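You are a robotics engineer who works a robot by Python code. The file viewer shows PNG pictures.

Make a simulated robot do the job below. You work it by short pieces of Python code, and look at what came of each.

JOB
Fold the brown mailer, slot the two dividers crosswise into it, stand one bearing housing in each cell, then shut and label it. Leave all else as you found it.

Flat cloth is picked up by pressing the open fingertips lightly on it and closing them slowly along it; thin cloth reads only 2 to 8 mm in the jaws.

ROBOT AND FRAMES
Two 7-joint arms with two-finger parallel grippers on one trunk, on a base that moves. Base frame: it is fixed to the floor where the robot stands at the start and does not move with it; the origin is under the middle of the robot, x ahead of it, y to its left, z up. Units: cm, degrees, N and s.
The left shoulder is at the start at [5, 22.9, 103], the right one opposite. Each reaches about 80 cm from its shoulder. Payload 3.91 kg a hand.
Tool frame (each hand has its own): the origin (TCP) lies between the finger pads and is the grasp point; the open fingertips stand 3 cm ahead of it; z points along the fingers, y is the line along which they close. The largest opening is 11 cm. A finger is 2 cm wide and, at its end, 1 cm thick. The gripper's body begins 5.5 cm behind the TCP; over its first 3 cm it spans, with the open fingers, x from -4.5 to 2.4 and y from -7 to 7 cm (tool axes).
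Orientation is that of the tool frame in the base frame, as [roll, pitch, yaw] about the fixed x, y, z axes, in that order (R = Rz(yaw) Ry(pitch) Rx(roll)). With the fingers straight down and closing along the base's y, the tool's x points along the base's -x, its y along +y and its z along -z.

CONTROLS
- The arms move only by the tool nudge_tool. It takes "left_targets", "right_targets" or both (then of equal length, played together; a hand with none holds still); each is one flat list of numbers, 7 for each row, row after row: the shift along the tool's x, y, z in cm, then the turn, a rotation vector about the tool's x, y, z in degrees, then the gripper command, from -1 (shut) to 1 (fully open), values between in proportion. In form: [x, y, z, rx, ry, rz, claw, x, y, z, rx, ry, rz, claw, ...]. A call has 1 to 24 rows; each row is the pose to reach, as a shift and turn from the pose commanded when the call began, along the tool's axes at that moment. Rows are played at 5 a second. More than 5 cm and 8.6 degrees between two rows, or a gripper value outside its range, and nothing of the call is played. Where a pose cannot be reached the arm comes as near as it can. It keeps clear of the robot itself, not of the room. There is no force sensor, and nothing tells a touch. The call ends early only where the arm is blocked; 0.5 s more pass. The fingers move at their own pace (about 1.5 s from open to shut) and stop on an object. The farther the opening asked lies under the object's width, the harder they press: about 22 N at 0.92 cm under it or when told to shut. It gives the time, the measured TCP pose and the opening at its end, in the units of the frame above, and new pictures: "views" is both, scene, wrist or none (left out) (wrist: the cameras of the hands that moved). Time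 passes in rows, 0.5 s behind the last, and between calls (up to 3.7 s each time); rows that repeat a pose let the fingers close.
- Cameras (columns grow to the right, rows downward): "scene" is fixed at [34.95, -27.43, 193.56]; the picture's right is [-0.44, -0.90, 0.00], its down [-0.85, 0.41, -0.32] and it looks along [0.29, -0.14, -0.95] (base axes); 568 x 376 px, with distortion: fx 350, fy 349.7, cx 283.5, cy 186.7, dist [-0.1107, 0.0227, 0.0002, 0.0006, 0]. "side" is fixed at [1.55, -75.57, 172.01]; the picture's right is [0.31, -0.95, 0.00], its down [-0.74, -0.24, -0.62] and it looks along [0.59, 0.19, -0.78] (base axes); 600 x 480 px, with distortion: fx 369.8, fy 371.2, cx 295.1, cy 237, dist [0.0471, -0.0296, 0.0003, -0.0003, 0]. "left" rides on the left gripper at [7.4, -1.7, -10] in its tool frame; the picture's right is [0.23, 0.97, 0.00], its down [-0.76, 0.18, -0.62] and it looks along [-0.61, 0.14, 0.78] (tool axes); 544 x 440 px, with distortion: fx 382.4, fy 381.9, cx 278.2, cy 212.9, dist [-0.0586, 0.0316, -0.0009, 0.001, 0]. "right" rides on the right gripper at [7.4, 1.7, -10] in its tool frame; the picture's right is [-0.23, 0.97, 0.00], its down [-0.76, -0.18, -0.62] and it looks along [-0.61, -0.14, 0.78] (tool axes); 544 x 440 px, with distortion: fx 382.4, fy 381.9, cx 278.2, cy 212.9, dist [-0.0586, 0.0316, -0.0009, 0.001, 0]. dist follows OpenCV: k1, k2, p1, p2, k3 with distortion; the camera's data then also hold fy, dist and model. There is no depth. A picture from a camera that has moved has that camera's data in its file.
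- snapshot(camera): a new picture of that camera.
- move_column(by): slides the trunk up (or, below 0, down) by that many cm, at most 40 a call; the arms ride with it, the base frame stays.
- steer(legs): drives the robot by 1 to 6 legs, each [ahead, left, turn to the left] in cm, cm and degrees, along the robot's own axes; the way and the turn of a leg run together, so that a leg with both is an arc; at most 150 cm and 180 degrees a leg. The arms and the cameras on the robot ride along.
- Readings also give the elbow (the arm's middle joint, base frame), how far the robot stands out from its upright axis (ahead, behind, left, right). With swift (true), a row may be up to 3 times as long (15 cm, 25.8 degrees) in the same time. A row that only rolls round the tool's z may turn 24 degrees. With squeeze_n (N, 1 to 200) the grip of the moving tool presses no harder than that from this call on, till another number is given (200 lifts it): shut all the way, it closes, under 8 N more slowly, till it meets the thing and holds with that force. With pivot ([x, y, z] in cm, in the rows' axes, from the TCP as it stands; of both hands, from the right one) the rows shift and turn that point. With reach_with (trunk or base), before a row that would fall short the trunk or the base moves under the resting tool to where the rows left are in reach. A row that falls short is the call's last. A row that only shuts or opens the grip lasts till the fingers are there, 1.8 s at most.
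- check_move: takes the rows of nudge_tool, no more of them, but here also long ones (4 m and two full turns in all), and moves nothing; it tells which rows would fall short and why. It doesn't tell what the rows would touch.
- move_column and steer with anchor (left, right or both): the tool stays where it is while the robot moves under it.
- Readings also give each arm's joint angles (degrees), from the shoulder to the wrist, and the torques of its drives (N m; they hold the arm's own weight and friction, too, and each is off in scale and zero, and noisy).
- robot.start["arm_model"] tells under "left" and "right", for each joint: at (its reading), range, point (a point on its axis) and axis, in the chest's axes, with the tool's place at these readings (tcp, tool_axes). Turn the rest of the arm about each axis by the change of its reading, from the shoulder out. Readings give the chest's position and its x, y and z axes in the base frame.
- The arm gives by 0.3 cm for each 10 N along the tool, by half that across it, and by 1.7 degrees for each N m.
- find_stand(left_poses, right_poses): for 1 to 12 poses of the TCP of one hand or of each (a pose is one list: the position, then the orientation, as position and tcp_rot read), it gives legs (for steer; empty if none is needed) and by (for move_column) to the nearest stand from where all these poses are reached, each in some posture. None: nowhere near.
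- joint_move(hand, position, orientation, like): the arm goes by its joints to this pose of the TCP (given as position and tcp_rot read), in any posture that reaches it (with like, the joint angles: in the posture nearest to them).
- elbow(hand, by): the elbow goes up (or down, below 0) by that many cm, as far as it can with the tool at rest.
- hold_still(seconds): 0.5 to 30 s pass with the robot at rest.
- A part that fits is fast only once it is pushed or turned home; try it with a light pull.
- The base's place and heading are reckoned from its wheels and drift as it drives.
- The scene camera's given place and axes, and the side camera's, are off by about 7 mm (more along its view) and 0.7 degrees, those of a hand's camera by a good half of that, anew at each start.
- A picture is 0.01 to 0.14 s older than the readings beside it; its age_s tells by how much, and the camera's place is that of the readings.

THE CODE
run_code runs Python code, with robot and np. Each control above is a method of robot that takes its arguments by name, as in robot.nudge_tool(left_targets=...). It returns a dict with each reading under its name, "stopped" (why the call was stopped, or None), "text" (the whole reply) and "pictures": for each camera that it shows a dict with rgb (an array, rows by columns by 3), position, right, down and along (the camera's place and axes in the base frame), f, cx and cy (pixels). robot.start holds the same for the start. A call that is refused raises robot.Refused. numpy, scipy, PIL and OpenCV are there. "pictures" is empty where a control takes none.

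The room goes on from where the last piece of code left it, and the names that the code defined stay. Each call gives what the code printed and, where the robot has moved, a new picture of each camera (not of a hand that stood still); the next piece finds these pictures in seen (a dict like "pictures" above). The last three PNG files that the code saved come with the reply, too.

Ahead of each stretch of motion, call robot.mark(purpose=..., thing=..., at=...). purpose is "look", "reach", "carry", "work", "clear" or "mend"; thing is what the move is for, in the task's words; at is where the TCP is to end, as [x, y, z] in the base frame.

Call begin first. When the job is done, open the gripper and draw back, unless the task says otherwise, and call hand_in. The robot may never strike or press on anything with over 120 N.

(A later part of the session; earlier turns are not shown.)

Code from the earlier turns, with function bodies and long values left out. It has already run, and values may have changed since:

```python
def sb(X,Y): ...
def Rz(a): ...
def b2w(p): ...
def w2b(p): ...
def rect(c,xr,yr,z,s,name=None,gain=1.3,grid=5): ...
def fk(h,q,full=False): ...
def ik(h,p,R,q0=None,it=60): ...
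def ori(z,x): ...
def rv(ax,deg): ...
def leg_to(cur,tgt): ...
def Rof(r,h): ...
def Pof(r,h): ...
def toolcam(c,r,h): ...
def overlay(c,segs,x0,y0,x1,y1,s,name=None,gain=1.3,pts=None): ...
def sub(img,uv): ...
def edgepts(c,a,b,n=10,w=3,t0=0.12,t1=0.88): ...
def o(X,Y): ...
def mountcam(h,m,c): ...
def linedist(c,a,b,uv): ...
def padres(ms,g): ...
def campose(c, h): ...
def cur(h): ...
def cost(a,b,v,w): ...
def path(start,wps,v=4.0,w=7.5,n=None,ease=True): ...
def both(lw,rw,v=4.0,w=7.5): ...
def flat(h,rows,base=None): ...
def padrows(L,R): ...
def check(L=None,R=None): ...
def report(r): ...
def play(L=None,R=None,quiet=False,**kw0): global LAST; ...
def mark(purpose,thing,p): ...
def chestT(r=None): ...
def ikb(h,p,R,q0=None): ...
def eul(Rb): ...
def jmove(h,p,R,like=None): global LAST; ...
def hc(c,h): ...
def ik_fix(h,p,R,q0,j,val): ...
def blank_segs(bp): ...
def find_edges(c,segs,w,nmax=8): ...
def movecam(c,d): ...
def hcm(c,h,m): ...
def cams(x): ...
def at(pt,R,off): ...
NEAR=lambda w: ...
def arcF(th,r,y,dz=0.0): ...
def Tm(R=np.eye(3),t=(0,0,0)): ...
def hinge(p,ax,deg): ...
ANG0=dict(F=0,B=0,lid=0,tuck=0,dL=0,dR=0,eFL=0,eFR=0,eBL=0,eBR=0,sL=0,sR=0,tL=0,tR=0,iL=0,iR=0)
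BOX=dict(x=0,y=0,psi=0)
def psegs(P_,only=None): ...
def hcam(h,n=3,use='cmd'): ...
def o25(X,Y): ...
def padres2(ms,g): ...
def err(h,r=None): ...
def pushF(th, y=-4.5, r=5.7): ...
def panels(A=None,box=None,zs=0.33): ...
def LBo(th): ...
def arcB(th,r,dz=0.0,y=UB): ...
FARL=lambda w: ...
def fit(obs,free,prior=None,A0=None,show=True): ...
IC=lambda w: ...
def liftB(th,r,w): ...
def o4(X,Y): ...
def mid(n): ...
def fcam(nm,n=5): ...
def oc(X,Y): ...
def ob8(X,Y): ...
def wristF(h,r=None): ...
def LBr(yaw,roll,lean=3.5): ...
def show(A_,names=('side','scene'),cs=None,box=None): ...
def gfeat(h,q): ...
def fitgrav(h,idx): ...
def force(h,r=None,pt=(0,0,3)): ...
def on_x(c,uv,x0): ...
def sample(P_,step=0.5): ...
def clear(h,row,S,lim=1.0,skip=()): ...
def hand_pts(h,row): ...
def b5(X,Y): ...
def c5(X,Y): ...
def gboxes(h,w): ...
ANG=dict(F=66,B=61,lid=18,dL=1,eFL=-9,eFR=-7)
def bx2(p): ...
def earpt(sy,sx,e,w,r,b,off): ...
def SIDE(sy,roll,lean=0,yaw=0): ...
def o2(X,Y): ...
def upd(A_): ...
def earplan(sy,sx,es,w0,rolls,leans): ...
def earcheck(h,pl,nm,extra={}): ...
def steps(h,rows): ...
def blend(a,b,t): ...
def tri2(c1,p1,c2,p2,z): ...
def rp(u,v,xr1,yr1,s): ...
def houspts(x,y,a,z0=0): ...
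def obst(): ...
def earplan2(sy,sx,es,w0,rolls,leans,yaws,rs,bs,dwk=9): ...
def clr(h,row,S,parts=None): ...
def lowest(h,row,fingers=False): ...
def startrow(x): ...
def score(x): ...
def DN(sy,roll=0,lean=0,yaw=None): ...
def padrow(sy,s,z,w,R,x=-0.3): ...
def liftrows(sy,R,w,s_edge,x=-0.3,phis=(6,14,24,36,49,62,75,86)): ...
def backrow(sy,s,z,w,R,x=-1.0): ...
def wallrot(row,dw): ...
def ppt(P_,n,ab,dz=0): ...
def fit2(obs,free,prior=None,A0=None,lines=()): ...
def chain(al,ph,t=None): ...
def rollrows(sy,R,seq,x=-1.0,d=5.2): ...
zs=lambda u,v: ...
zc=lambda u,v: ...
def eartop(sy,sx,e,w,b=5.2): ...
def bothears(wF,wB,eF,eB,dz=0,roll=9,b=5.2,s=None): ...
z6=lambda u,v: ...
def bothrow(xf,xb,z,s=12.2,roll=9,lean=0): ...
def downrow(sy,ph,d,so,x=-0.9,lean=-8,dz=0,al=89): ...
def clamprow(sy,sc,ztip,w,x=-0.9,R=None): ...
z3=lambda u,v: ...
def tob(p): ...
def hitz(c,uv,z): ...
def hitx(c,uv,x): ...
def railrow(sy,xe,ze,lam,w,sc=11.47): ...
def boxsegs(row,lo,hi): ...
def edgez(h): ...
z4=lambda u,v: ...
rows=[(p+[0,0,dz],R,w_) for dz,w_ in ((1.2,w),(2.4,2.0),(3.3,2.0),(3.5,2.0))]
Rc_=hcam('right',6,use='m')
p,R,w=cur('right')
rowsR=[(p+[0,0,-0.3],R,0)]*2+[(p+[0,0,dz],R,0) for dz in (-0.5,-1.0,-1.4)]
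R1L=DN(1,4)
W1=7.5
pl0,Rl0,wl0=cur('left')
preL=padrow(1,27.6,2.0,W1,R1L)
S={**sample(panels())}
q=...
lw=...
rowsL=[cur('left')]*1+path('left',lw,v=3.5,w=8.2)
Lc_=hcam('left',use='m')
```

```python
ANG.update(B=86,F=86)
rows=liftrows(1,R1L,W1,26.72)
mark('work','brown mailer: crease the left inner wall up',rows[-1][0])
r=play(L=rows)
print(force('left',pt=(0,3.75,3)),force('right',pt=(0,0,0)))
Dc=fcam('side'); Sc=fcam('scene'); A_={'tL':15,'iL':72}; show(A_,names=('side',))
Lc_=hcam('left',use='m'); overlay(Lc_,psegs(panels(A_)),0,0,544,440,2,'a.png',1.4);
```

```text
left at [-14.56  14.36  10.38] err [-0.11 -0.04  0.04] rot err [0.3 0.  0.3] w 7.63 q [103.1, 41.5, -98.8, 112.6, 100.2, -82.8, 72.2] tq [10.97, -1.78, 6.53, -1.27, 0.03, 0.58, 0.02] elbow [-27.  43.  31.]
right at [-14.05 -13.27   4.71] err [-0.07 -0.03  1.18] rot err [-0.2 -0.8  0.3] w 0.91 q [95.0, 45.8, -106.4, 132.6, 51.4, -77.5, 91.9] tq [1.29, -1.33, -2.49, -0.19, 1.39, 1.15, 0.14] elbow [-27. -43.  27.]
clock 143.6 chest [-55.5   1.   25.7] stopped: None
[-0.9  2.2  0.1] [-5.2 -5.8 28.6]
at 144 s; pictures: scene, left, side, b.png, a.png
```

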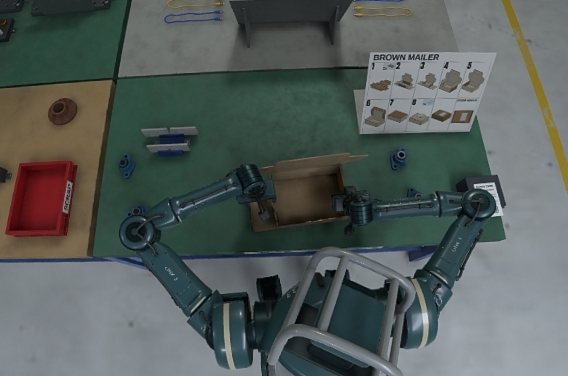

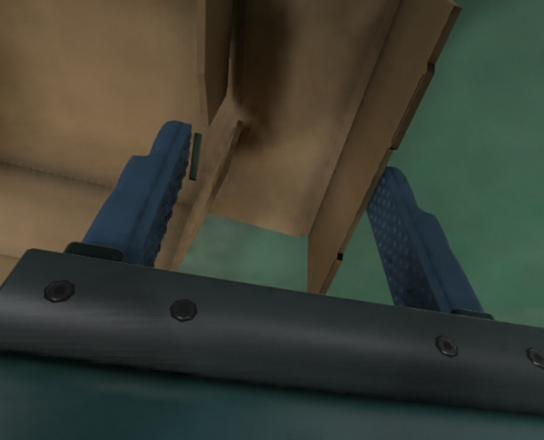

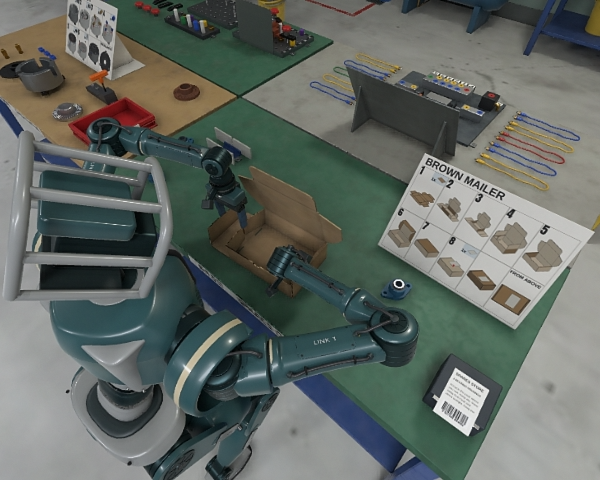

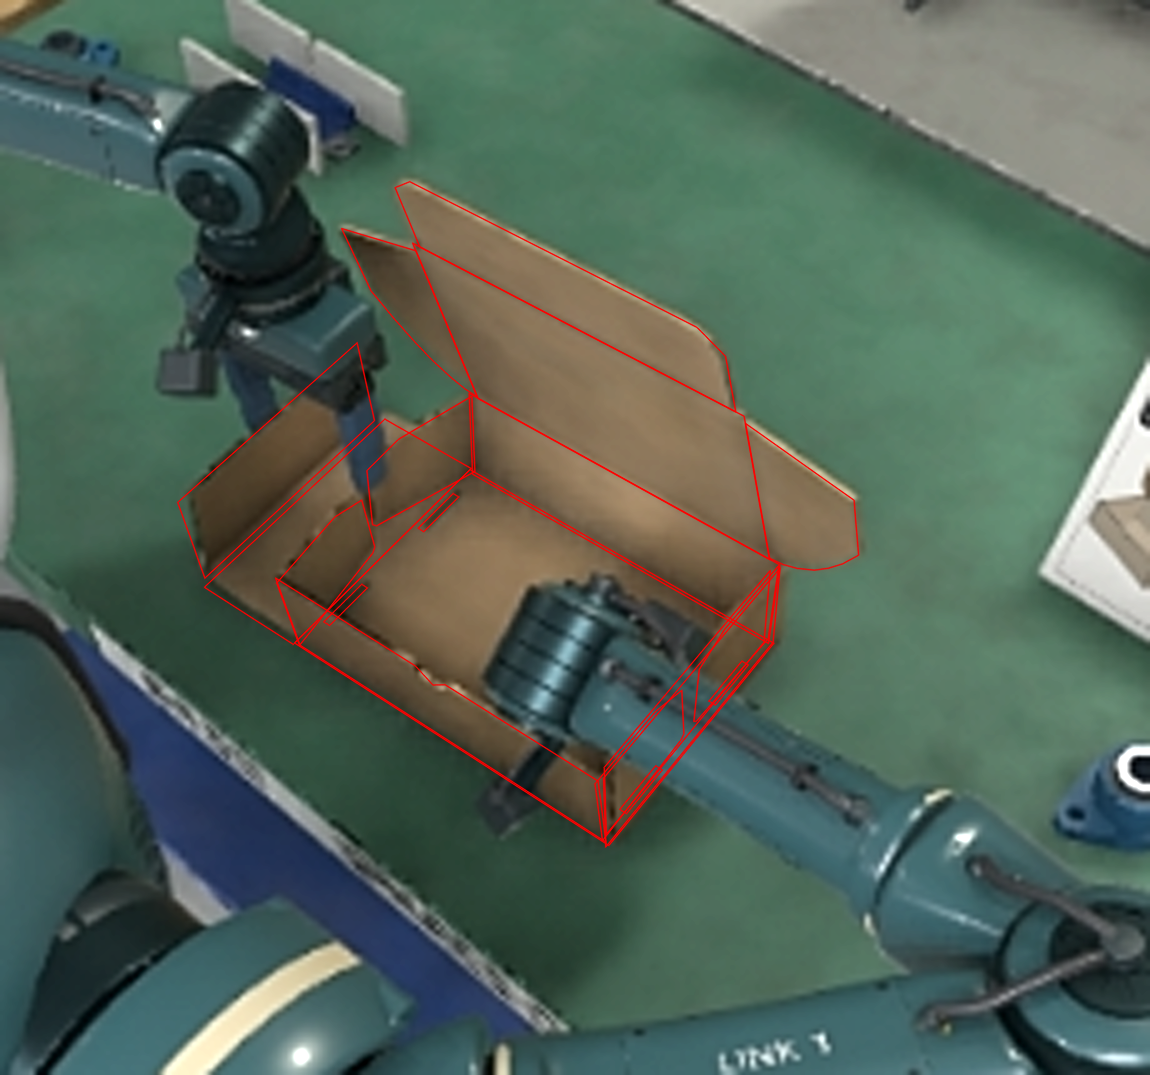

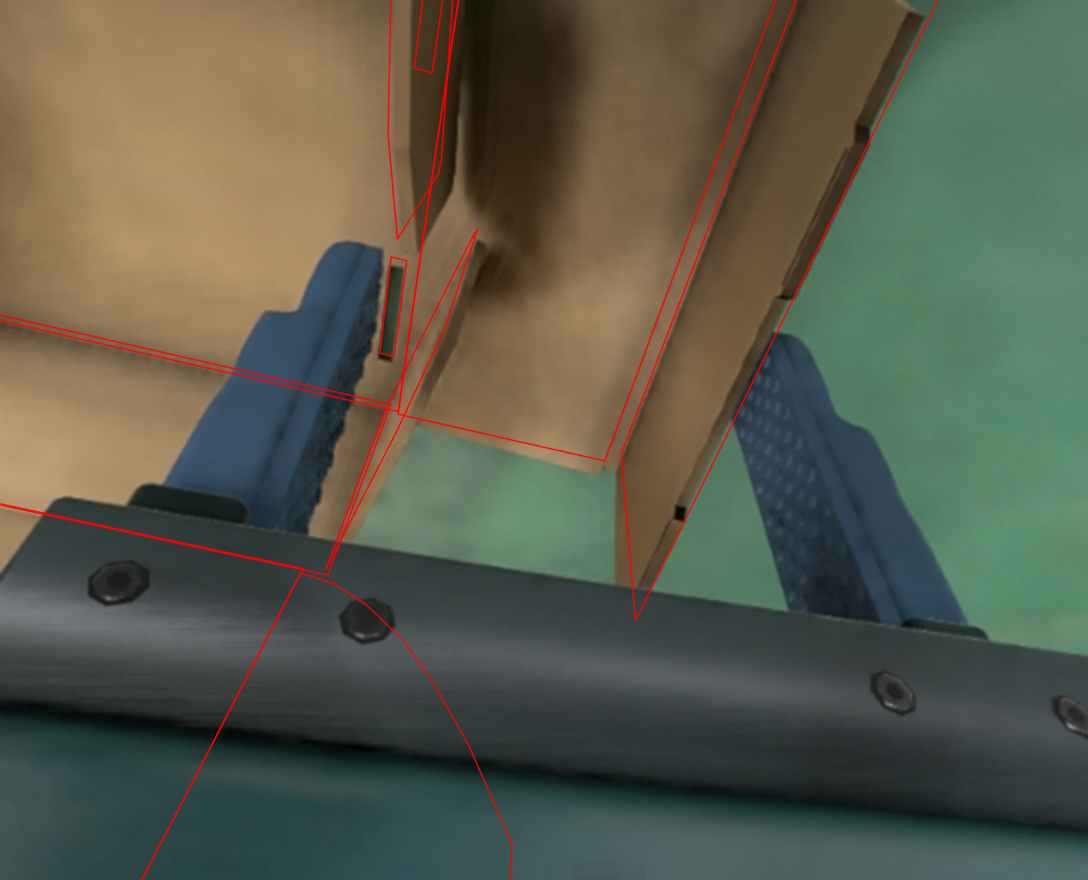

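```python
ANG.update(tL=5,iL=31)
R2L=DN(1,2,-8); W2=2.5
p0,R0,_=cur('left'); Yb=Rz(BOX['psi'])@np.array([0,1.,0])
tgt=backrow(1,26.7,2.2,W2,R2L)
lw=[(p0+2.5*Yb,R0,W1),(p0+6.5*Yb+[-0.6,0,0.8],blend(R0,R2L,.3),W2+1.5),(tgt[0]+[-0.3,-0.2,4.2],R2L,W2),tgt]
rowsA=path('left',lw,v=2.6)
seq=[(0,37,2.5),(1,50,2.5),(3,65,2.9),(6,80,3.3),(10,93,3.7),(18,104,4.1),(28,116,4.5),(40,128,4.9),(52,140,5.3),(64,152,5.3),(75,164,5.3),(82,174,5.3),(87,184,5.3)]
old=rollrows(1,R2L,seq); rowsB=[]
for (row,a),(al,ph,w) in zip(old,seq):
    if ph>90:
        B,C,u,t=chain(al,ph,13); c=C+4.72*u+0.625*np.array([u[1],-u[0]]); new=backrow(1,c[0]-0.5,c[1]-0.4,w,R2L)
        k=np.interp(ph,[93,140],[0,1]); print(ph,(new[0]-row[0]).round(2)); row=(row[0]*(1-k)+new[0]*k,row[1],w)
    rowsB.append(row)
last=rowsB[-1]; print('inner pad corner',tob(last[0]+last[1]@[0,-last[2]/2,3.05]).round(2),'outer pad',tob(last[0]+last[1]@[0,last[2]/2,3.05]).round(2))
S={**sample(panels()),'R':hand_pts('right',cur('right'))}
for row in rowsA: print(row[0].round(1),clear('left',row,S,1.5))
S2={k:S[k] for k in ('lid','tuck','dL','R')}
for row in rowsB[6:]: print(row[0].round(1),clear('left',row,S2,3))
check(L=rowsA+rowsB)
```

```text
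93 [-0.01  0.14 -0.66]
104 [-0.01  0.26 -0.63]
116 [-0.02  0.39 -0.57]
128 [-0.02  0.5  -0.48]
140 [-0.02  0.59 -0.36]
152 [-0.03  0.65 -0.23]
164 [-0.03  0.69 -0.09]
174 [-0.03  0.71  0.02]
184 [-0.03  0.72  0.14]
inner pad corner [-1.    7.73  7.99] outer pad [-0.97 13.02  7.81]
[-14.5  15.7  10.3] f-/eFL:1.3 f-/eBL:1.4 motor/dL:1.1
[-14.7  18.1  10.5] 
[-15.2  20.5  11.1] 
[-15.7  23.   11. ] 
[-16.1  25.4  10.4] 
[-16.4  27.1   8.9] 
[-16.2  27.2   6.4] f-/iL:1.4
[-16.1  27.2   5.1] f-/iL:1.0
[-15.7  18.   11.4] 
[-15.6  16.4  12.1] 
[-15.6  14.8  12.5] 
[-15.5  12.7  12.7] 
[-15.4  10.8  12.3] motor/lid:3.0 motor/tuck:2.8 wrist/tuck:2.9
[-15.4   9.5  11.7] motor/tuck:2.9
[-15.3   8.7  10.9] 
21 rows: every row is in reach
at 144 s; pictures: scene, side
```

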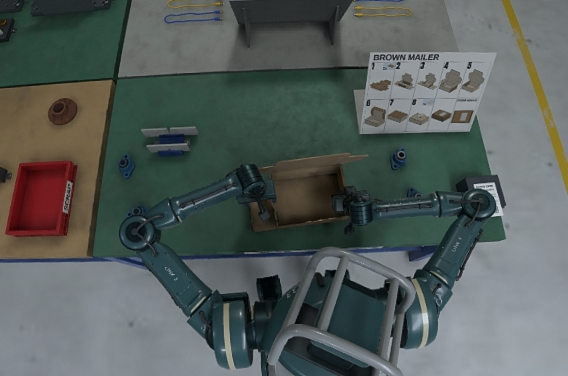

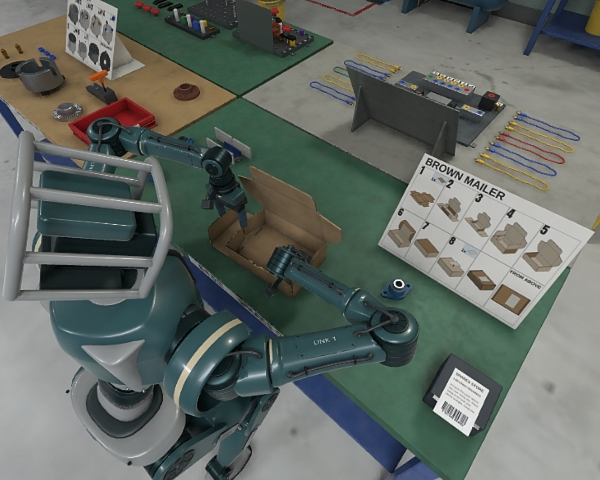

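```python
mark('reach','brown mailer: behind the left inner wall',rowsA[-1][0])
r=play(L=rowsA,quiet=True)
mark('work','brown mailer: roll the left side wall up and over the ears',rowsB[-1][0])
r=play(L=rowsB[:9])
print(force('left',pt=(0,-3.5,3)),force('right',pt=(0,0,0)))
A_={'sL':52,'tL':13,'iL':75}
Dc=fcam('side'); Sc=fcam('scene'); show(A_,names=('side',))
Lc_=hcam('left',use='m'); overlay(Lc_,psegs(panels(A_)),0,0,544,440,2,'a.png',1.4);
```

```text
left at [-15.63  14.74  12.58] err [-0.05 -0.02  0.04] rot err [ 0.1 -0.1 -0.1] w 5.26 q [106.9, 43.4, -97.9, 120.0, 95.1, -83.7, 77.9] tq [10.41, -0.44, 5.95, -1.37, -0.12, 0.01, -0.07] elbow [-28.  43.  32.]
right at [-14.04 -13.26   4.71] err [-0.06 -0.03  1.18] rot err [-0.2 -0.8  0.3] w 0.91 q [95.0, 45.8, -106.4, 132.6, 51.3, -77.5, 91.9] tq [1.4, -1.19, -2.34, -0.5, 1.58, 1.02, 0.06] elbow [-27. -43.  27.]
clock 148.9 chest [-55.7   0.9  25.8] stopped: None
[ 0.1 -0.5 -0.9] [-3.8 -5.  27.4]
at 149 s; pictures: scene, left, side, b.png, a.png
```

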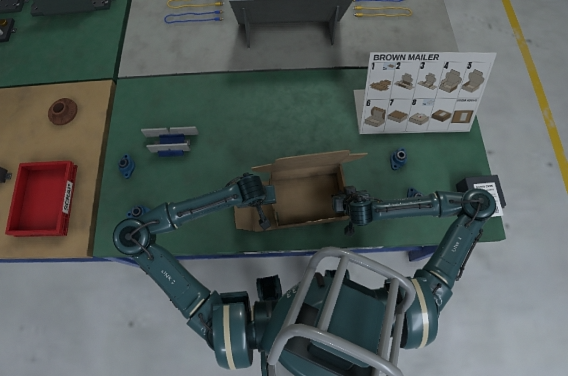

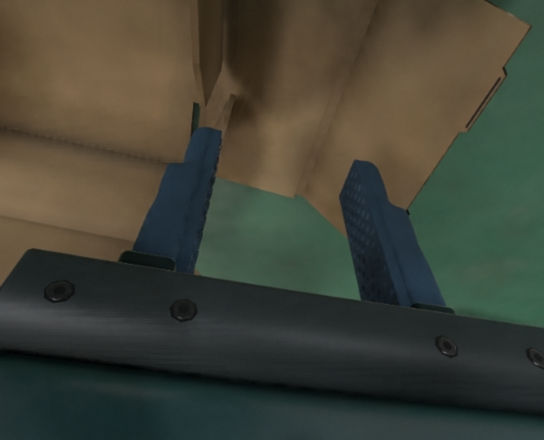

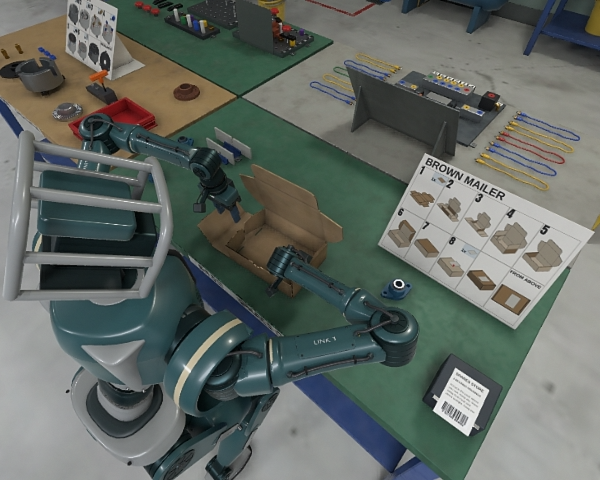

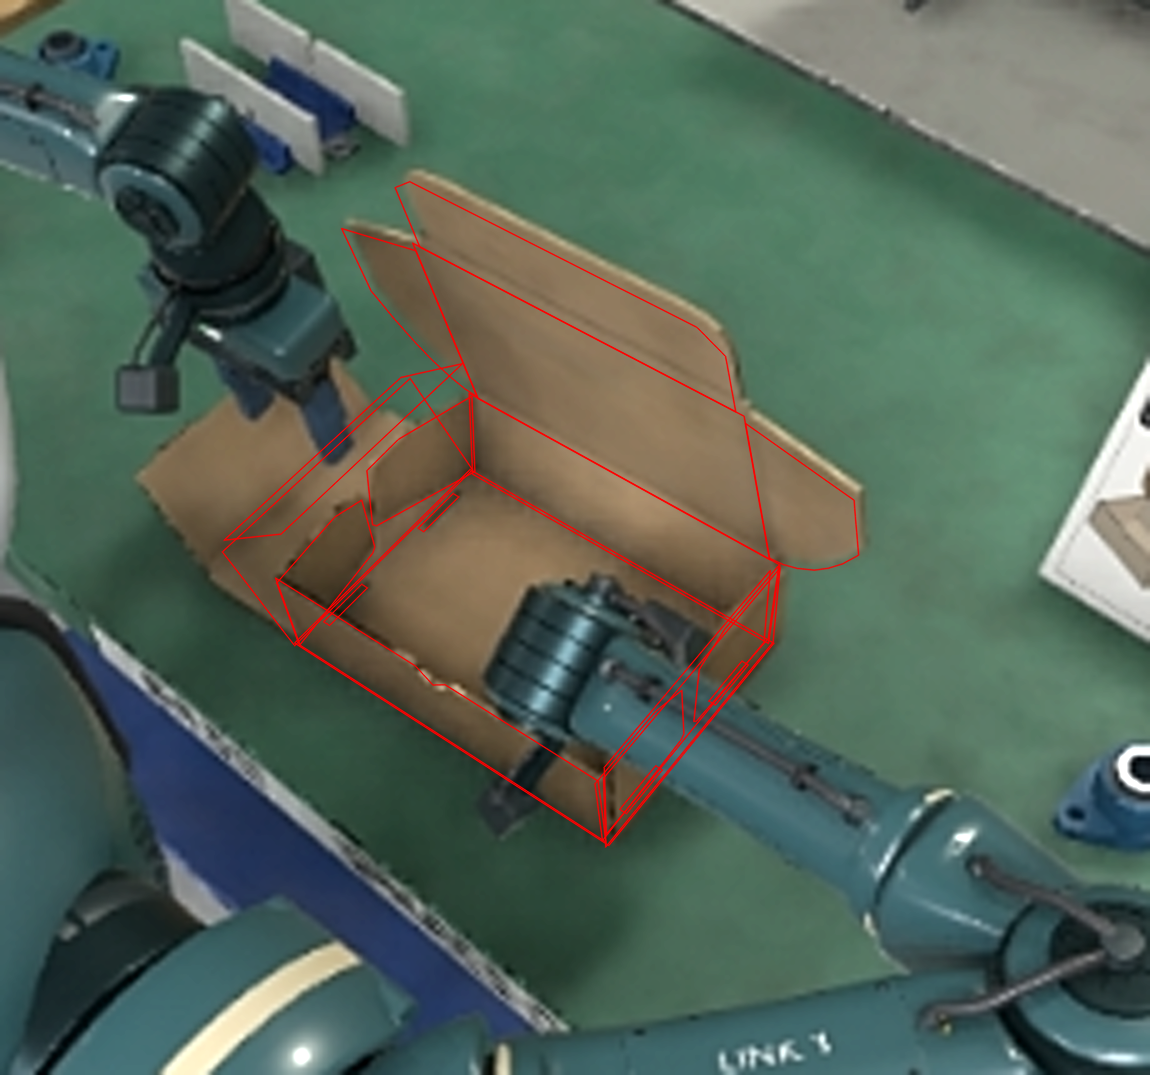

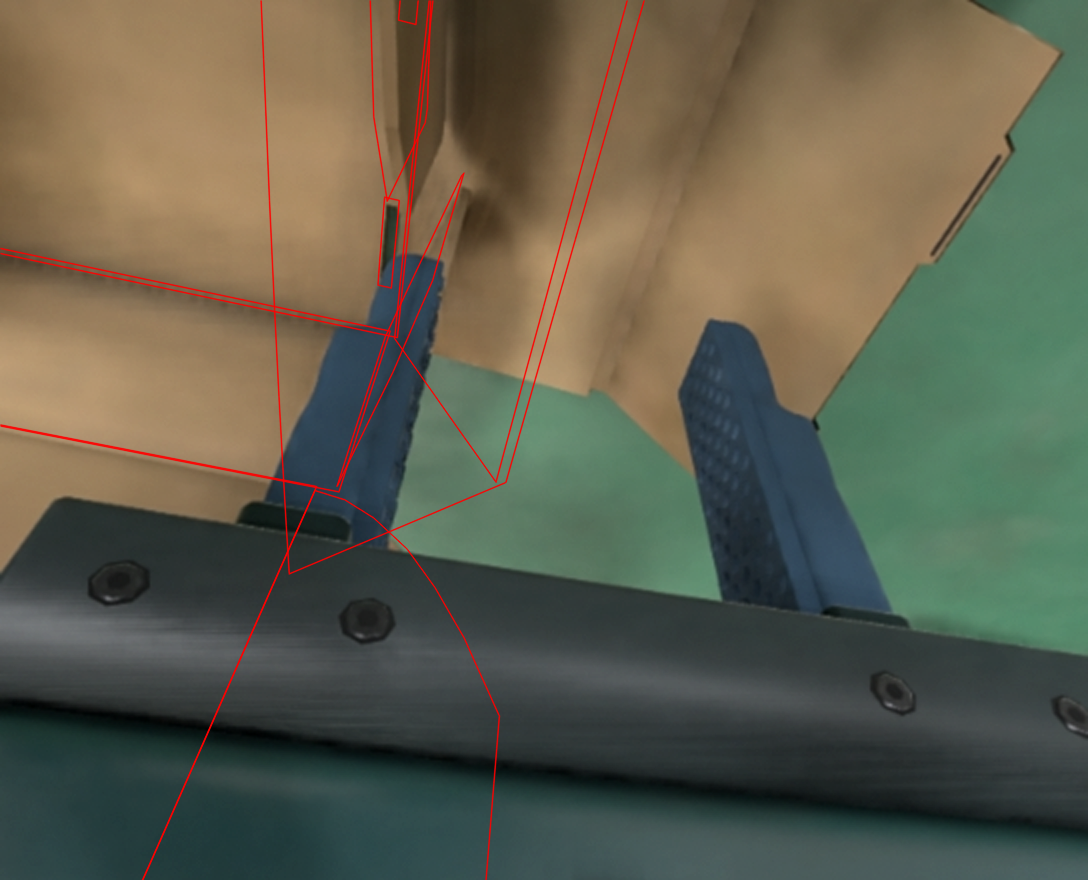

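```python
Lc_=hcam('left',6,use='m')
obs=[(Lc_,'iL',(-8,26.8),o2(1061,51)),(Lc_,'iL',(-2.8,26.8),o2(918,264)),(Lc_,'iL',(2.8,26.8),o2(813,418)),(Lc_,'sL',(8.52,19.1),o2(588,396)),(Lc_,'iL',(8,19.7),o2(607,391)),
     (Lc_,'eBL',(13.85,19.4,-0.12),o2(467,190)),(Lc_,'slotL1',(2.71,10.9),o2(387,206)),(Lc_,'slotL1',(2.71,11.37),o2(398,207)),
     (Dc,'iL',(-8,26.8),b5(138,477)),(Dc,'sL',(-8.52,19.1),b5(210,577)),(Dc,'dR',(28.9,-17),b5(861,488)),(Dc,'tuck',(38.4,8.8),b5(417,171)),(Dc,'dL',(28.9,17),b5(345,220))]
A2=fit2(obs,['x','y','psi','sL','tL','iL','B','eBL'],A0={'sL':10,'tL':10,'iL':35,'B':84.5},prior={'x':.2,'y':.2,'psi':.4,'tL':8})
a={k:v for k,v in A2.items() if k in ANG0}; b={k:v for k,v in A2.items() if k not in ANG0}
overlay(Lc_,psegs(panels(a,b)),0,0,544,440,2,'a.png',1.4); print([tob(p_).round(2) for p_ in panels(a,b)['eBL'][1:3]])
```

```text
{'x': -13.17, 'y': -1.58, 'psi': 2.05, 'sL': 2.61, 'tL': 6.78, 'iL': 36.96, 'B': 86.47, 'eBL': 70.44} res [ 3.5  0.3  1.6  0.7  1.9 57.1  1.2  2.7  1.3  0.7  2.7  2.3  1.2] []
[array([ 1.57, 13.98,  0.9 ]), array([ 1.31, 14.08,  1.21])]
at 149 s; pictures: a.png
```

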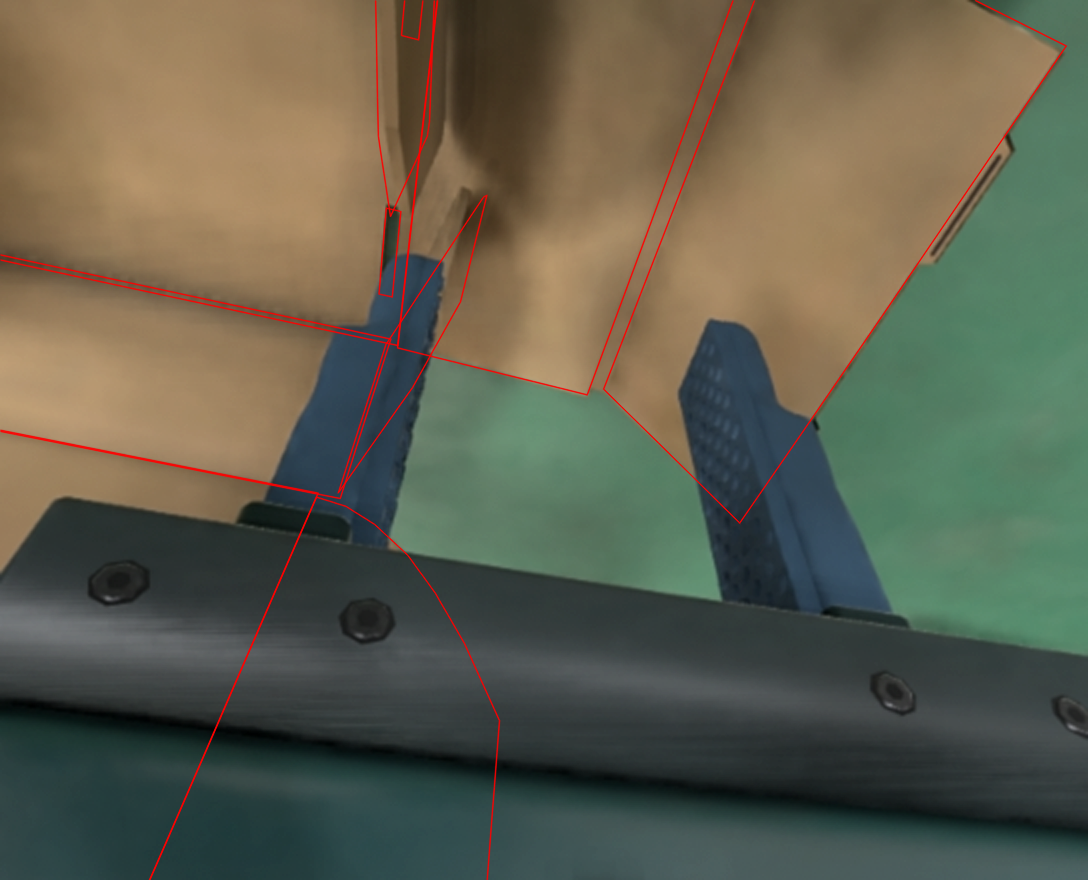

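```python
obs[5]=(Lc_,'eBL',(8.8,19.25,-0.12),o2(467,190))
A2=fit2(obs,['x','y','psi','sL','tL','iL','B','eBL'],A0={'sL':3,'tL':7,'iL':37,'B':85},prior={'x':.2,'y':.2,'psi':.4,'tL':8})
upd(A2); print([tob(p_).round(2) for p_ in panels()['eBL'][1:3]])
def sim2d(rows2,th0,thmax0,mu=0.3,extraA=lambda a:0,MA=0.2,MB=0.21,MC=0.19,sub=40):
    """rows2: (s,z of inner finger's back/end corner, roll deg). angles in deg; returns history"""
    Ls=np.array([7.3,0.6,7.0]); th=np.array(th0,float); tm=np.array(thmax0,float); My=np.array([MA,MB,MC])*100; ft=0; out=[]; prev=None
    def mom(th,tm):
        t0=np.maximum(0,0.58*(tm-15)); return My*np.minimum(1,(th-t0)/np.maximum(tm-t0,13))
    fpts=np.array([[0,2.7],[-0.45,2.85]]+[[0.5-0.5*np.cos(a),0.5-0.5*np.sin(a)] for a in np.linspace(0,np.pi/2,10)]+[[0.95,0]]+[[0,z] for z in np.arange(0.6,2.7,0.05)]+[[-0.45,z] for z in np.arange(2.9,8,0.05)])
    R2=np.array(rows2,float)
    for i in range(len(R2)-1):
        for k in range(sub):
            s,z,ro=R2[i]+(R2[i+1]-R2[i])*(k+1)/sub; c,sn=np.cos(np.radians(ro)),np.sin(np.radians(ro)); F=fpts@np.array([[c,-sn],[sn,c]])+[s,z]
            Fprev=F if prev is None else prev; prev=F; dF=F-Fprev
            for it in range(60):
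                a=np.radians(np.cumsum(th)); J=np.vstack([[11.75,0.2],[11.75,0.2]+np.cumsum(Ls[:,None]*np.c_[np.cos(a),np.sin(a)],0)]); u=np.array([np.cos(a[2]),np.sin(a[2])]); n=np.array([u[1],-u[0]])
                d=(F-J[2])@u; g=(F-J[2])@n-0.125; pen=np.where((d>-0.3)&(d<7.0),np.minimum(-g,(7.0-d)*3),-1); j=pen.argmax(); tq=-mom(th,tm); tq[0]-=extraA(th[0])*100+max(0,th[0]-91)*30-max(0,-th[0])*30
                fn=max(0,pen[j])*150; 
                if it==0: ft+=150*(dF[j]@u)
                ft=np.clip(ft,-mu*fn,mu*fn); f=-fn*n+ft*u; Pc=F[j]
                Jn=np.array([np.cross(Pc-J[m],-n) for m in range(3)]); Jt=np.array([np.cross(Pc-J[m],u) for m in range(3)])
                tq=tq+fn*Jn+ft*Jt; K=np.diag([3,3,3.])+(150*np.radians(1)*(np.outer(Jn,Jn)+np.outer(Jt,Jt)) if True else 0)
                dth=np.clip(np.linalg.solve(K,tq),-1,1); th+=dth; ft-=150*np.radians(dth)@Jt if fn>0 else ft; tm=np.maximum(tm,th)
        out.append((round(th[0]),round(th[1]),round(th.sum()),round(float(d[j]),1),round(fn,1),round(ft/max(fn,1e-3),2)))
    return out
def to2(rows,sy): 
    o=[]
    for p,R,w in rows:
        q=tob(p+R@[0,-sy*(w/2+0.95),3.05]); o.append((abs(q[1]),q[2]-0.1,2))
    return o
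print('as played, no ear',sim2d(to2([rowsA[-1]]+rowsB,1),[0,3,33],[0,13,73]))
print('as played, ear at 20',sim2d(to2([rowsA[-1]]+rowsB,1),[0,3,33],[0,13,73],extraA=lambda a:0.15*(20<a<35)))
```

```text
{'x': -13.16, 'y': -1.58, 'psi': 1.98, 'sL': 2.48, 'tL': 4.74, 'iL': 38.74, 'B': 85.28, 'eBL': 75.66} res [2.8 0.3 1.4 0.7 2.1 0.6 1.5 2.9 1.2 0.7 1.3 0.3 0.8] []
[array([ 1.  , 13.22,  1.06]), array([ 0.74, 13.29,  1.38])]
as played, no ear [(0, 0, 35, 7.0, np.float64(0.1), np.float64(-0.48)), (4, 3, 49, 7.0, np.float64(0.6), np.float64(-0.32)), (9, 6, 68, 7.0, np.float64(1.3), np.float64(-0.14)), (12, 9, 83, 7.0, np.float64(1.9), np.float64(0.03)), (17, 10, 95, 6.9, np.float64(2.4), np.float64(-0.03)), (22, 12, 104, 4.7, np.float64(3.8), np.float64(-0.08)), (26, 12, 117, 5.3, np.float64(3.6), np.float64(0.03)), (30, 12, 128, 6.3, np.float64(3.0), np.float64(0.17)), (32, 12, 134, 6.9, np.float64(2.7), np.float64(0.26)), (21, 6, 93, 7.0, np.float64(1.1), np.float64(-0.25)), (22, 6, 96, 7.0, np.float64(1.1), np.float64(-0.15)), (25, 7, 101, 7.0, np.float64(1.5), np.float64(0.04)), (29, 7, 108, 7.0, np.float64(2.1), np.float64(0.2))]
as played, ear at 20 [(0, 0, 35, 7.0, np.float64(0.1), np.float64(-0.48)), (4, 3, 49, 7.0, np.float64(0.6), np.float64(-0.32)), (9, 6, 68, 7.0, np.float64(1.3), np.float64(-0.14)), (12, 9, 83, 7.0, np.float64(1.9), np.float64(0.03)), (17, 10, 95, 6.9, np.float64(2.4), np.float64(-0.03)), (20, 12, 105, 4.9, np.float64(3.8), np.float64(-0.08)), (20, 12, 116, 6.2, np.float64(3.1), np.float64(0.13)), (17, 10, 109, 10.2, 0, np.float64(0.0)), (11, 6, 84, 7.0, np.float64(1.1), np.float64(-0.22)), (12, 6, 85, 7.0, np.float64(1.1), np.float64(-0.2)), (15, 6, 91, 7.0, np.float64(1.6), np.float64(0.09)), (19, 7, 96, 7.0, np.float64(2.2), np.float64(0.22)),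 (17, 8, 99, 7.0, np.float64(2.1), np.float64(0.11))]
at 149 s; pictures: none, as the robot has not moved
```

```python
from scipy.optimize import fsolve
def need(al,beta,d,tm,MA=0.2,MB=0.21,MC=0.19):
    def m(th,tmx): 
        t0=max(0,0.58*(tmx-15)); return min(1+0.002*(th-tmx),(th-t0)/max(tmx-t0,13))
    def f(x):
        t,fn,ft=x; a=np.radians([al,al+t,al+beta]); J=np.vstack([[0,0],np.cumsum(np.array([7.3,0.6,d])[:,None]*np.c_[np.cos(a),np.sin(a)],0)]); u=np.array([np.cos(a[2]),np.sin(a[2])]); n=np.array([u[1],-u[0]])
        P=J[3]+0.125*n; F=-fn*n+ft*u; cr=lambda r_: r_[0]*F[1]-r_[1]*F[0]
        return [cr(P-J[0])-100*MA*m(al,max(al,tm[0])),cr(P-J[1])-100*MB*m(t,max(t,tm[1])),cr(P-J[2])-100*MC*m(beta-t,max(beta-t,tm[2]))]
    t,fn,ft=fsolve(f,[10,4,0]); return round(t),round(fn,1),round(ft/fn,2)
print('right side as played',[need(60,b,4.7,(0,13,75)) for b in (70,80,88,95,105)])
for d in (1.5,2.5,3.5,4.5): print('left now d',d,[(b,need(60,b,d,(20,13,88))) for b in (65,75,85,95,105)])
```

```text
right side as played [(8, np.float64(2.7), np.float64(-0.01)), (11, np.float64(3.5), np.float64(-0.06)), (12, np.float64(4.0), np.float64(-0.02)), (12, np.float64(4.0), np.float64(0.1)), (12, np.float64(4.0), np.float64(0.28))]
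left now d 1.5 [(65, (5, np.float64(4.9), np.float64(-0.11))), (75, (7, np.float64(7.1), np.float64(-0.1))), (85, (9, np.float64(9.2), np.float64(-0.02))), (95, (12, np.float64(11.3), np.float64(0.1))), (105, (13, np.float64(12.4), np.float64(0.26)))]
left now d 2.5 [(65, (5, np.float64(2.9), np.float64(0.14))), (75, (7, np.float64(4.2), np.float64(0.01))), (85, (9, np.float64(5.6), np.float64(0.04))), (95, (11, np.float64(6.8), np.float64(0.12))), (105, (12, np.float64(7.5), np.float64(0.27)))]
left now d 3.5 [(65, (5, np.float64(2.1), np.float64(0.39))), (75, (7, np.float64(3.0), np.float64(0.13))), (85, (9, np.float64(4.0), np.float64(0.09))), (95, (11, np.float64(4.9), np.float64(0.14))), (105, (12, np.float64(5.4), np.float64(0.28)))]
left now d 4.5 [(65, (5, np.float64(1.6), np.float64(0.64))), (75, (7, np.float64(2.3), np.float64(0.25))), (85, (9, np.float64(3.1), np.float64(0.15))), (95, (11, np.float64(3.8), np.float64(0.16))), (105, (12, np.float64(4.2), np.float64(0.28)))]
at 149 s; pictures: none, as the robot has not moved
```

```python
ANG.update(eFL=84)
Re=DN(1,0,-26); wB=ANG['B']
def erow(e,b=5.8,r=3.8,off=1.3): return (at(earpt(1,1,e,wB,r,b,off),Re,[0,0,2.7]),Re,0)
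p0,R0,w0=cur('left'); st=erow(62)
rowsA=path('left',[(bx2([0.8,15.6,11.0]),blend(R0,Re,.45),0),(st[0]+[0,0,1.5],Re,0),st],v=2.2)
rowsB=path(rowsA[-1],[erow(e) for e in (80,100,120,140,160,174)],v=2.0)
S={**sample(panels()),'R':hand_pts('right',cur('right'))}
for row in rowsA: print('A',row[0].round(1),round(row[2],1),round(ikb('left',row[0],row[1])[4]),clear('left',row,S,1.5))
for row in rowsB: print('B',tob(row[0]).round(1),round(ikb('left',row[0],row[1])[4]),clear('left',row,S,1.8,skip=('eBL',)))
print(clear('left',rowsB[-1],sample(panels({'eBL':174})),1.0))
check(L=rowsA+rowsB)
```

```text
A [-14.7  14.5  12.1] 3.6 24 
A [-13.  14.  11.] 0.1 24 
A [-11.4  13.9   9.7] 0.0 24 f-/eBL:1.4
A [-10.7  13.8   7.8] 0.0 23 f-/eBL:0.9
A [-10.7  13.8   6.8] 0.0 23 f-/eBL:0.8
B [ 2.5 14.5  6.8] 22 
B [ 1.8 12.7  6.9] 22 f+/eFL:1.8 f-/eFL:1.7
B [ 1.7 10.8  6.9] 24 f+/eFL:1.6
B [2.1 9.  6.9] 27 
B [3.2 7.4 6.8] 31 
B [4.8 6.2 6.6] 32 f+/B:1.6 f-/B:1.6 motor/lid:0.7
B [5.6 5.8 6.6] 33 f+/B:0.7 f-/B:0.7 motor/lid:-0.1
f+/B:0.7 f-/B:0.7 motor/lid:-0.1 f+/eBL:0.4 f-/eBL:0.3
12 rows: every row is in reach
at 149 s; pictures: scene, side
```

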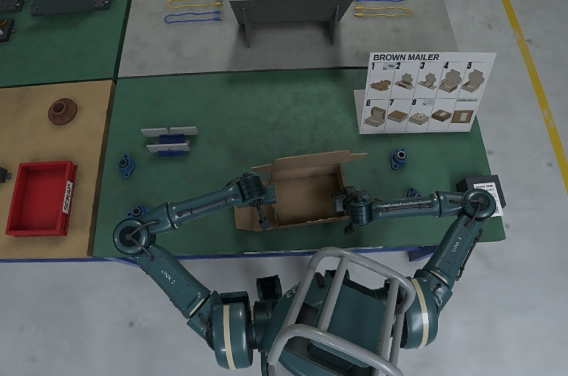

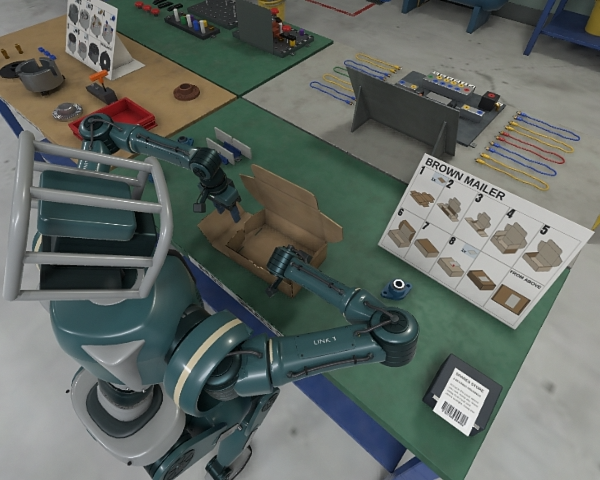

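```python
Re=DN(1,0,-29); st=erow(62)
rowsA=[(p,R,0) for p,R,_ in path('left',[(bx2([0.8,15.6,11.2]),blend(R0,Re,.45),0),(st[0]+[0,0,1.5],Re,0),st],v=2.0)]
rowsB=path(rowsA[-1],[erow(e) for e in (80,100,120,140,160,174)],v=2.0)
mark('mend','brown mailer: back-left ear stood out too far; fold it further in',rowsB[-1][0])
r=play(L=rowsA+rowsB)
print(force('left'),force('right',pt=(0,0,0)))
A_={'eBL':173}
Dc=fcam('side'); Sc=fcam('scene'); show(A_,names=('side',))
Lc_=hcam('left',use='m'); overlay(Lc_,psegs(panels(A_)),0,0,544,440,2,'a.png',1.6);
```

```text
left at [-8.    4.59  6.47] err [-0.15  0.17 -0.03] rot err [-0.1  0.1 -0.1] w 0.01 q [98.6, 21.1, -103.9, 108.5, 64.8, -77.8, 94.2] tq [12.72, -0.2, 6.58, -0.59, -0.62, 0.13, 0.08] elbow [-22.  33.  30.]
right at [-14.03 -13.25   4.71] err [-0.06 -0.02  1.18] rot err [-0.2 -0.8  0.3] w 0.91 q [95.2, 45.8, -106.3, 132.6, 51.6, -77.6, 91.9] tq [1.44, -1.21, -2.62, -0.41, 1.53, 1.0, 0.09] elbow [-27. -43.  27.]
clock 151.9 chest [-55.6   0.9  25.7] stopped: None
[-0.4  0.7 -0.7] [-4.5 -4.9 28.3]
at 152 s; pictures: scene, left, side, b.png, a.png
```

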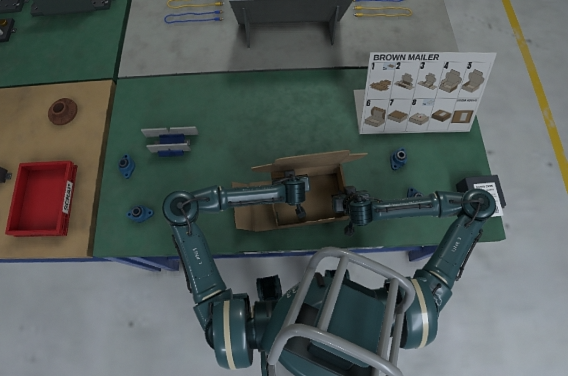

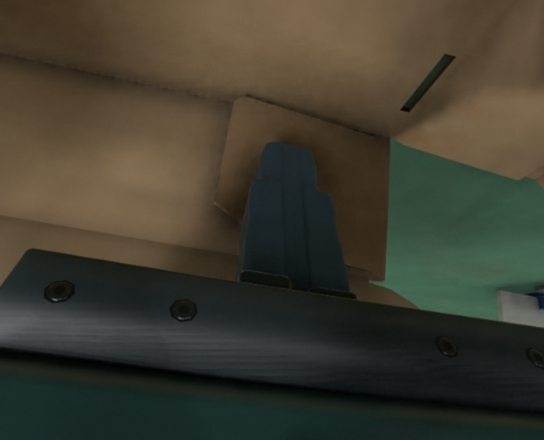

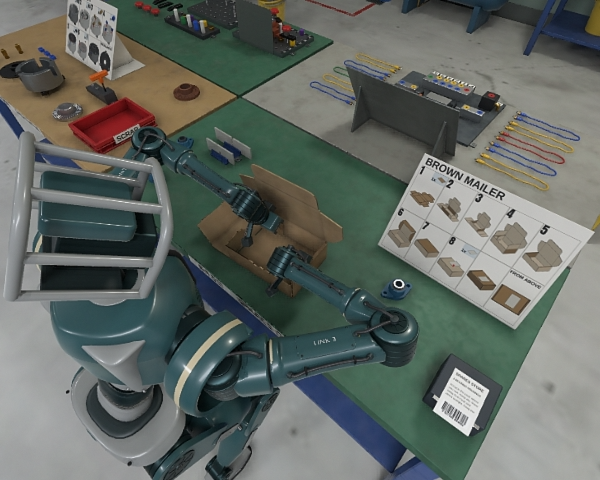

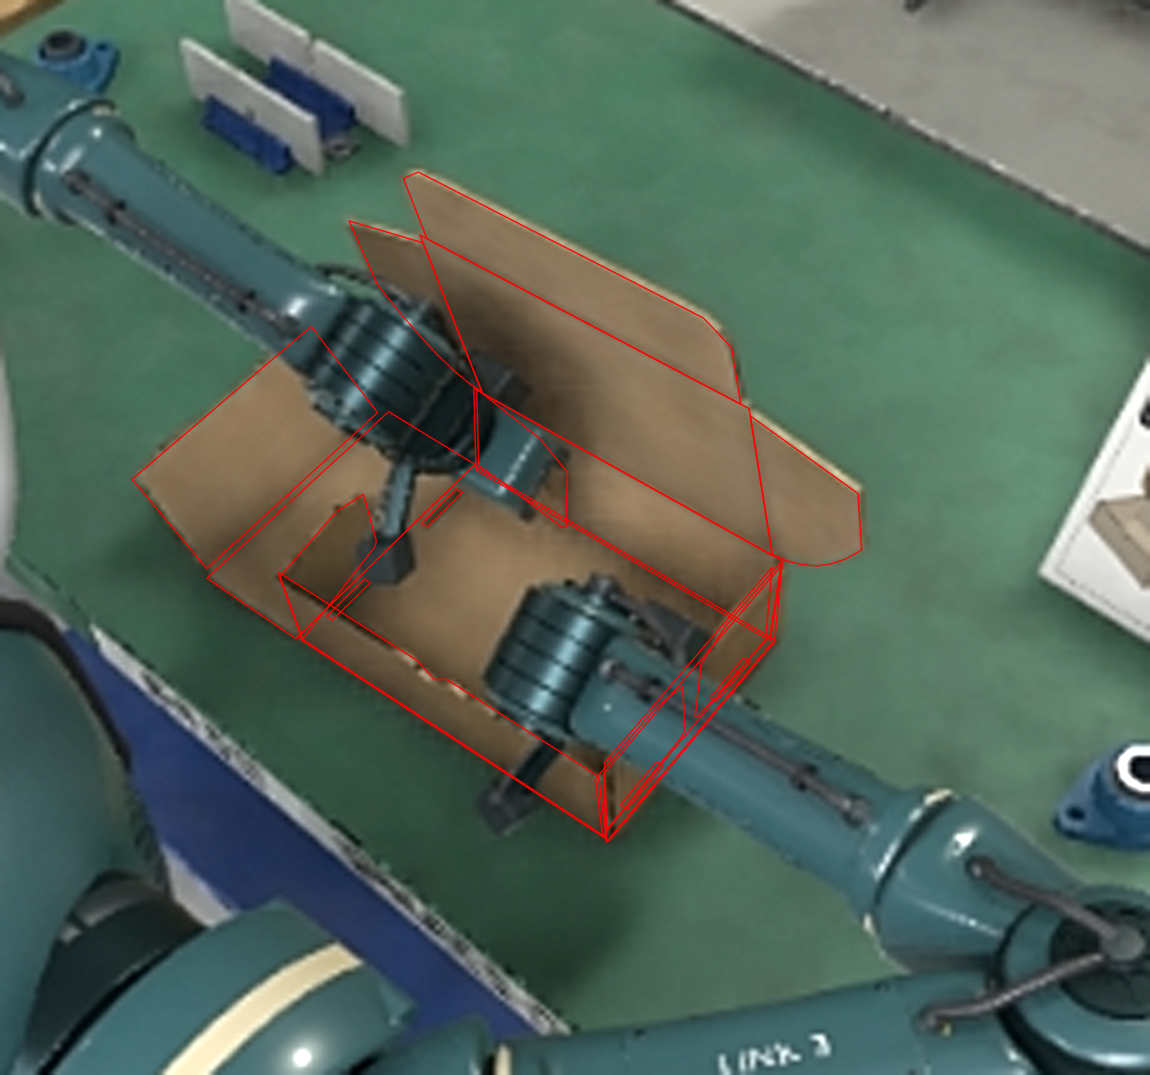

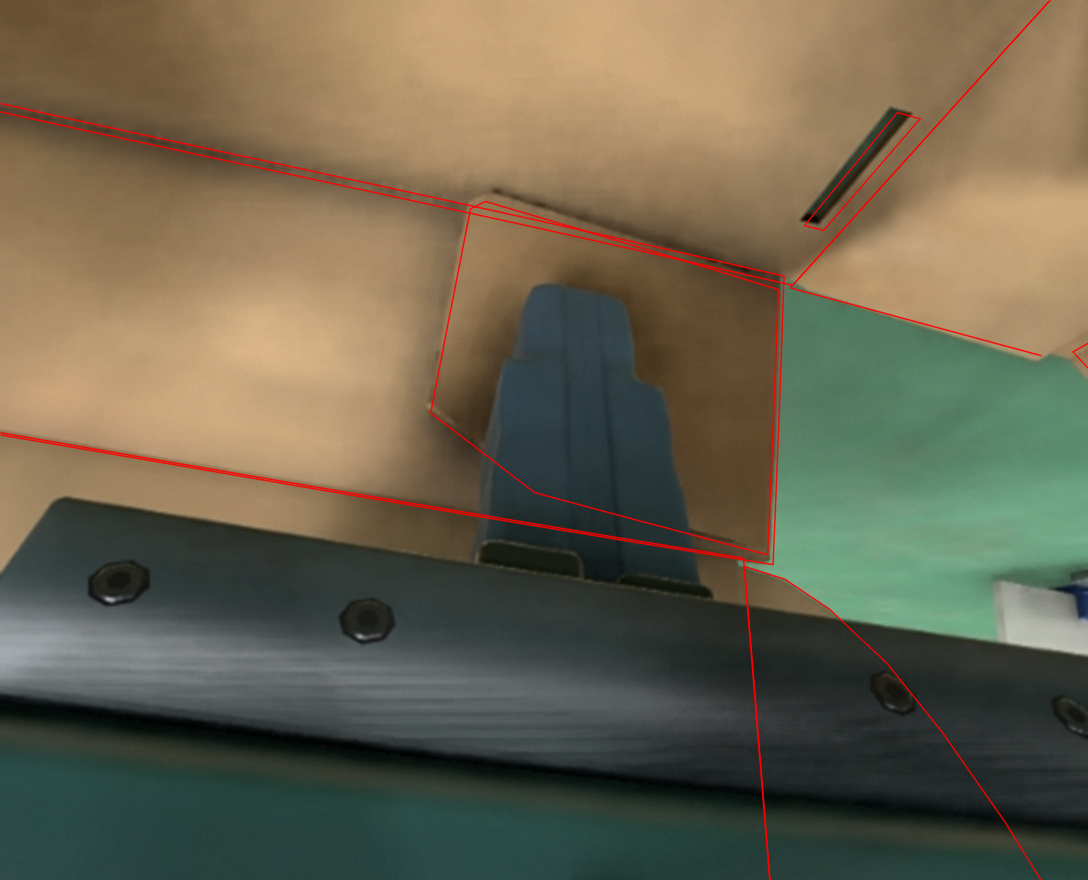

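```python
BOX.update(x=-13.27,y=-1.63,psi=2.15); ANG.update(eBL=85)
R3L=DN(1,6,-8)
def chain2(al,ph,t):
    f=lambda a: np.array([np.cos(np.radians(a)),np.sin(np.radians(a))]); B=np.array([11.75,0.2])+7.3*f(al); C=B+0.6*f(al+t); return B,C,f(ph)
def roll2(al,ph,w,d=3.4):
    B,C,u=chain2(al,ph,np.interp(ph-al,[44,84],[5,10]))
    if ph<95: E=C+7.0*u; return backrow(1,E[0]+0.15,E[1]-3.9,w,R3L)
    c=C+d*u+0.625*np.array([u[1],-u[0]]); return backrow(1,c[0]-0.5,c[1]-0.42,w,R3L)
E=chain2(2.5,46,5); E=E[1]+7.0*E[2]; print(E)
tgt=backrow(1,E[0]+1.0,1.9,2.5,R3L)
lw=[erow(e) for e in (150,125,100)]+[(erow(80)[0]+[0,0,1.5],Re,0),(bx2([0,21,11.0]),blend(Re,R3L,.55),1.2),(tgt[0]+[0,0.1,4.6],R3L,2.5),tgt]
rowsA=path('left',lw,v=2.8)
S={**sample(panels())}
for row in rowsA: print('A',tob(row[0]).round(1),round(row[2],1),clear('left',row,S,1.2))
mark('reach','brown mailer: behind the left inner wall',rowsA[-1][0])
r=play(L=rowsA)
Dc=fcam('side'); Sc=fcam('scene'); show({})
Lc_=hcam('left',use='m'); overlay(Lc_,psegs(panels()),0,0,544,440,2,'a.png',1.4);
```

```text
[24.50052753  5.63211585]
A [4.4 6.4 6.6] 0.0 
A [2.4 8.3 6.8] 0.0 
A [ 1.5 10.9  6.8] 0.0 f+/eBL:-0.2 f-/eBL:0.8
A [ 1.9 13.3  8. ] 0.0 f-/eBL:0.4
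A [ 1.7 15.7  9.3] 0.3 
A [ 0.9 18.1 10.4] 0.7 
A [ 0.1 20.7 11. ] 1.2 
A [-0.5 23.5 10.8] 1.6 
A [-1.  26.2 10.3] 2.0 
A [-1.4 28.1  8.9] 2.5 f-/iL:1.1
A [-1.4 28.1  6.1] 2.5 f-/iL:0.8
A [-1.4 28.   4.7] 2.5 f-/iL:0.9
left at [-15.5   26.35   4.48] err [ 0.21  0.05 -0.2 ] rot err [ 0.1 -0.2  0. ] w 2.51 q [98.2, 66.7, -104.7, 123.0, 85.0, -73.0, 58.2] tq [9.26, -1.14, 5.69, 0.19, -0.01, 0.02, -0.02] elbow [-37.  52.  27.]
right at [-14.03 -13.25   4.7 ] err [-0.06 -0.02  1.17] rot err [-0.2 -0.8  0.3] w 0.91 q [94.8, 45.7, -106.6, 132.5, 51.0, -77.4, 92.1] tq [1.72, -1.14, -2.72, -0.3, 1.56, 0.97, 0.07] elbow [-27. -43.  27.]
clock 154.8 chest [-55.7   0.9  25.9] stopped: None
at 155 s; pictures: scene, left, side, b.png, c.png, a.png
```

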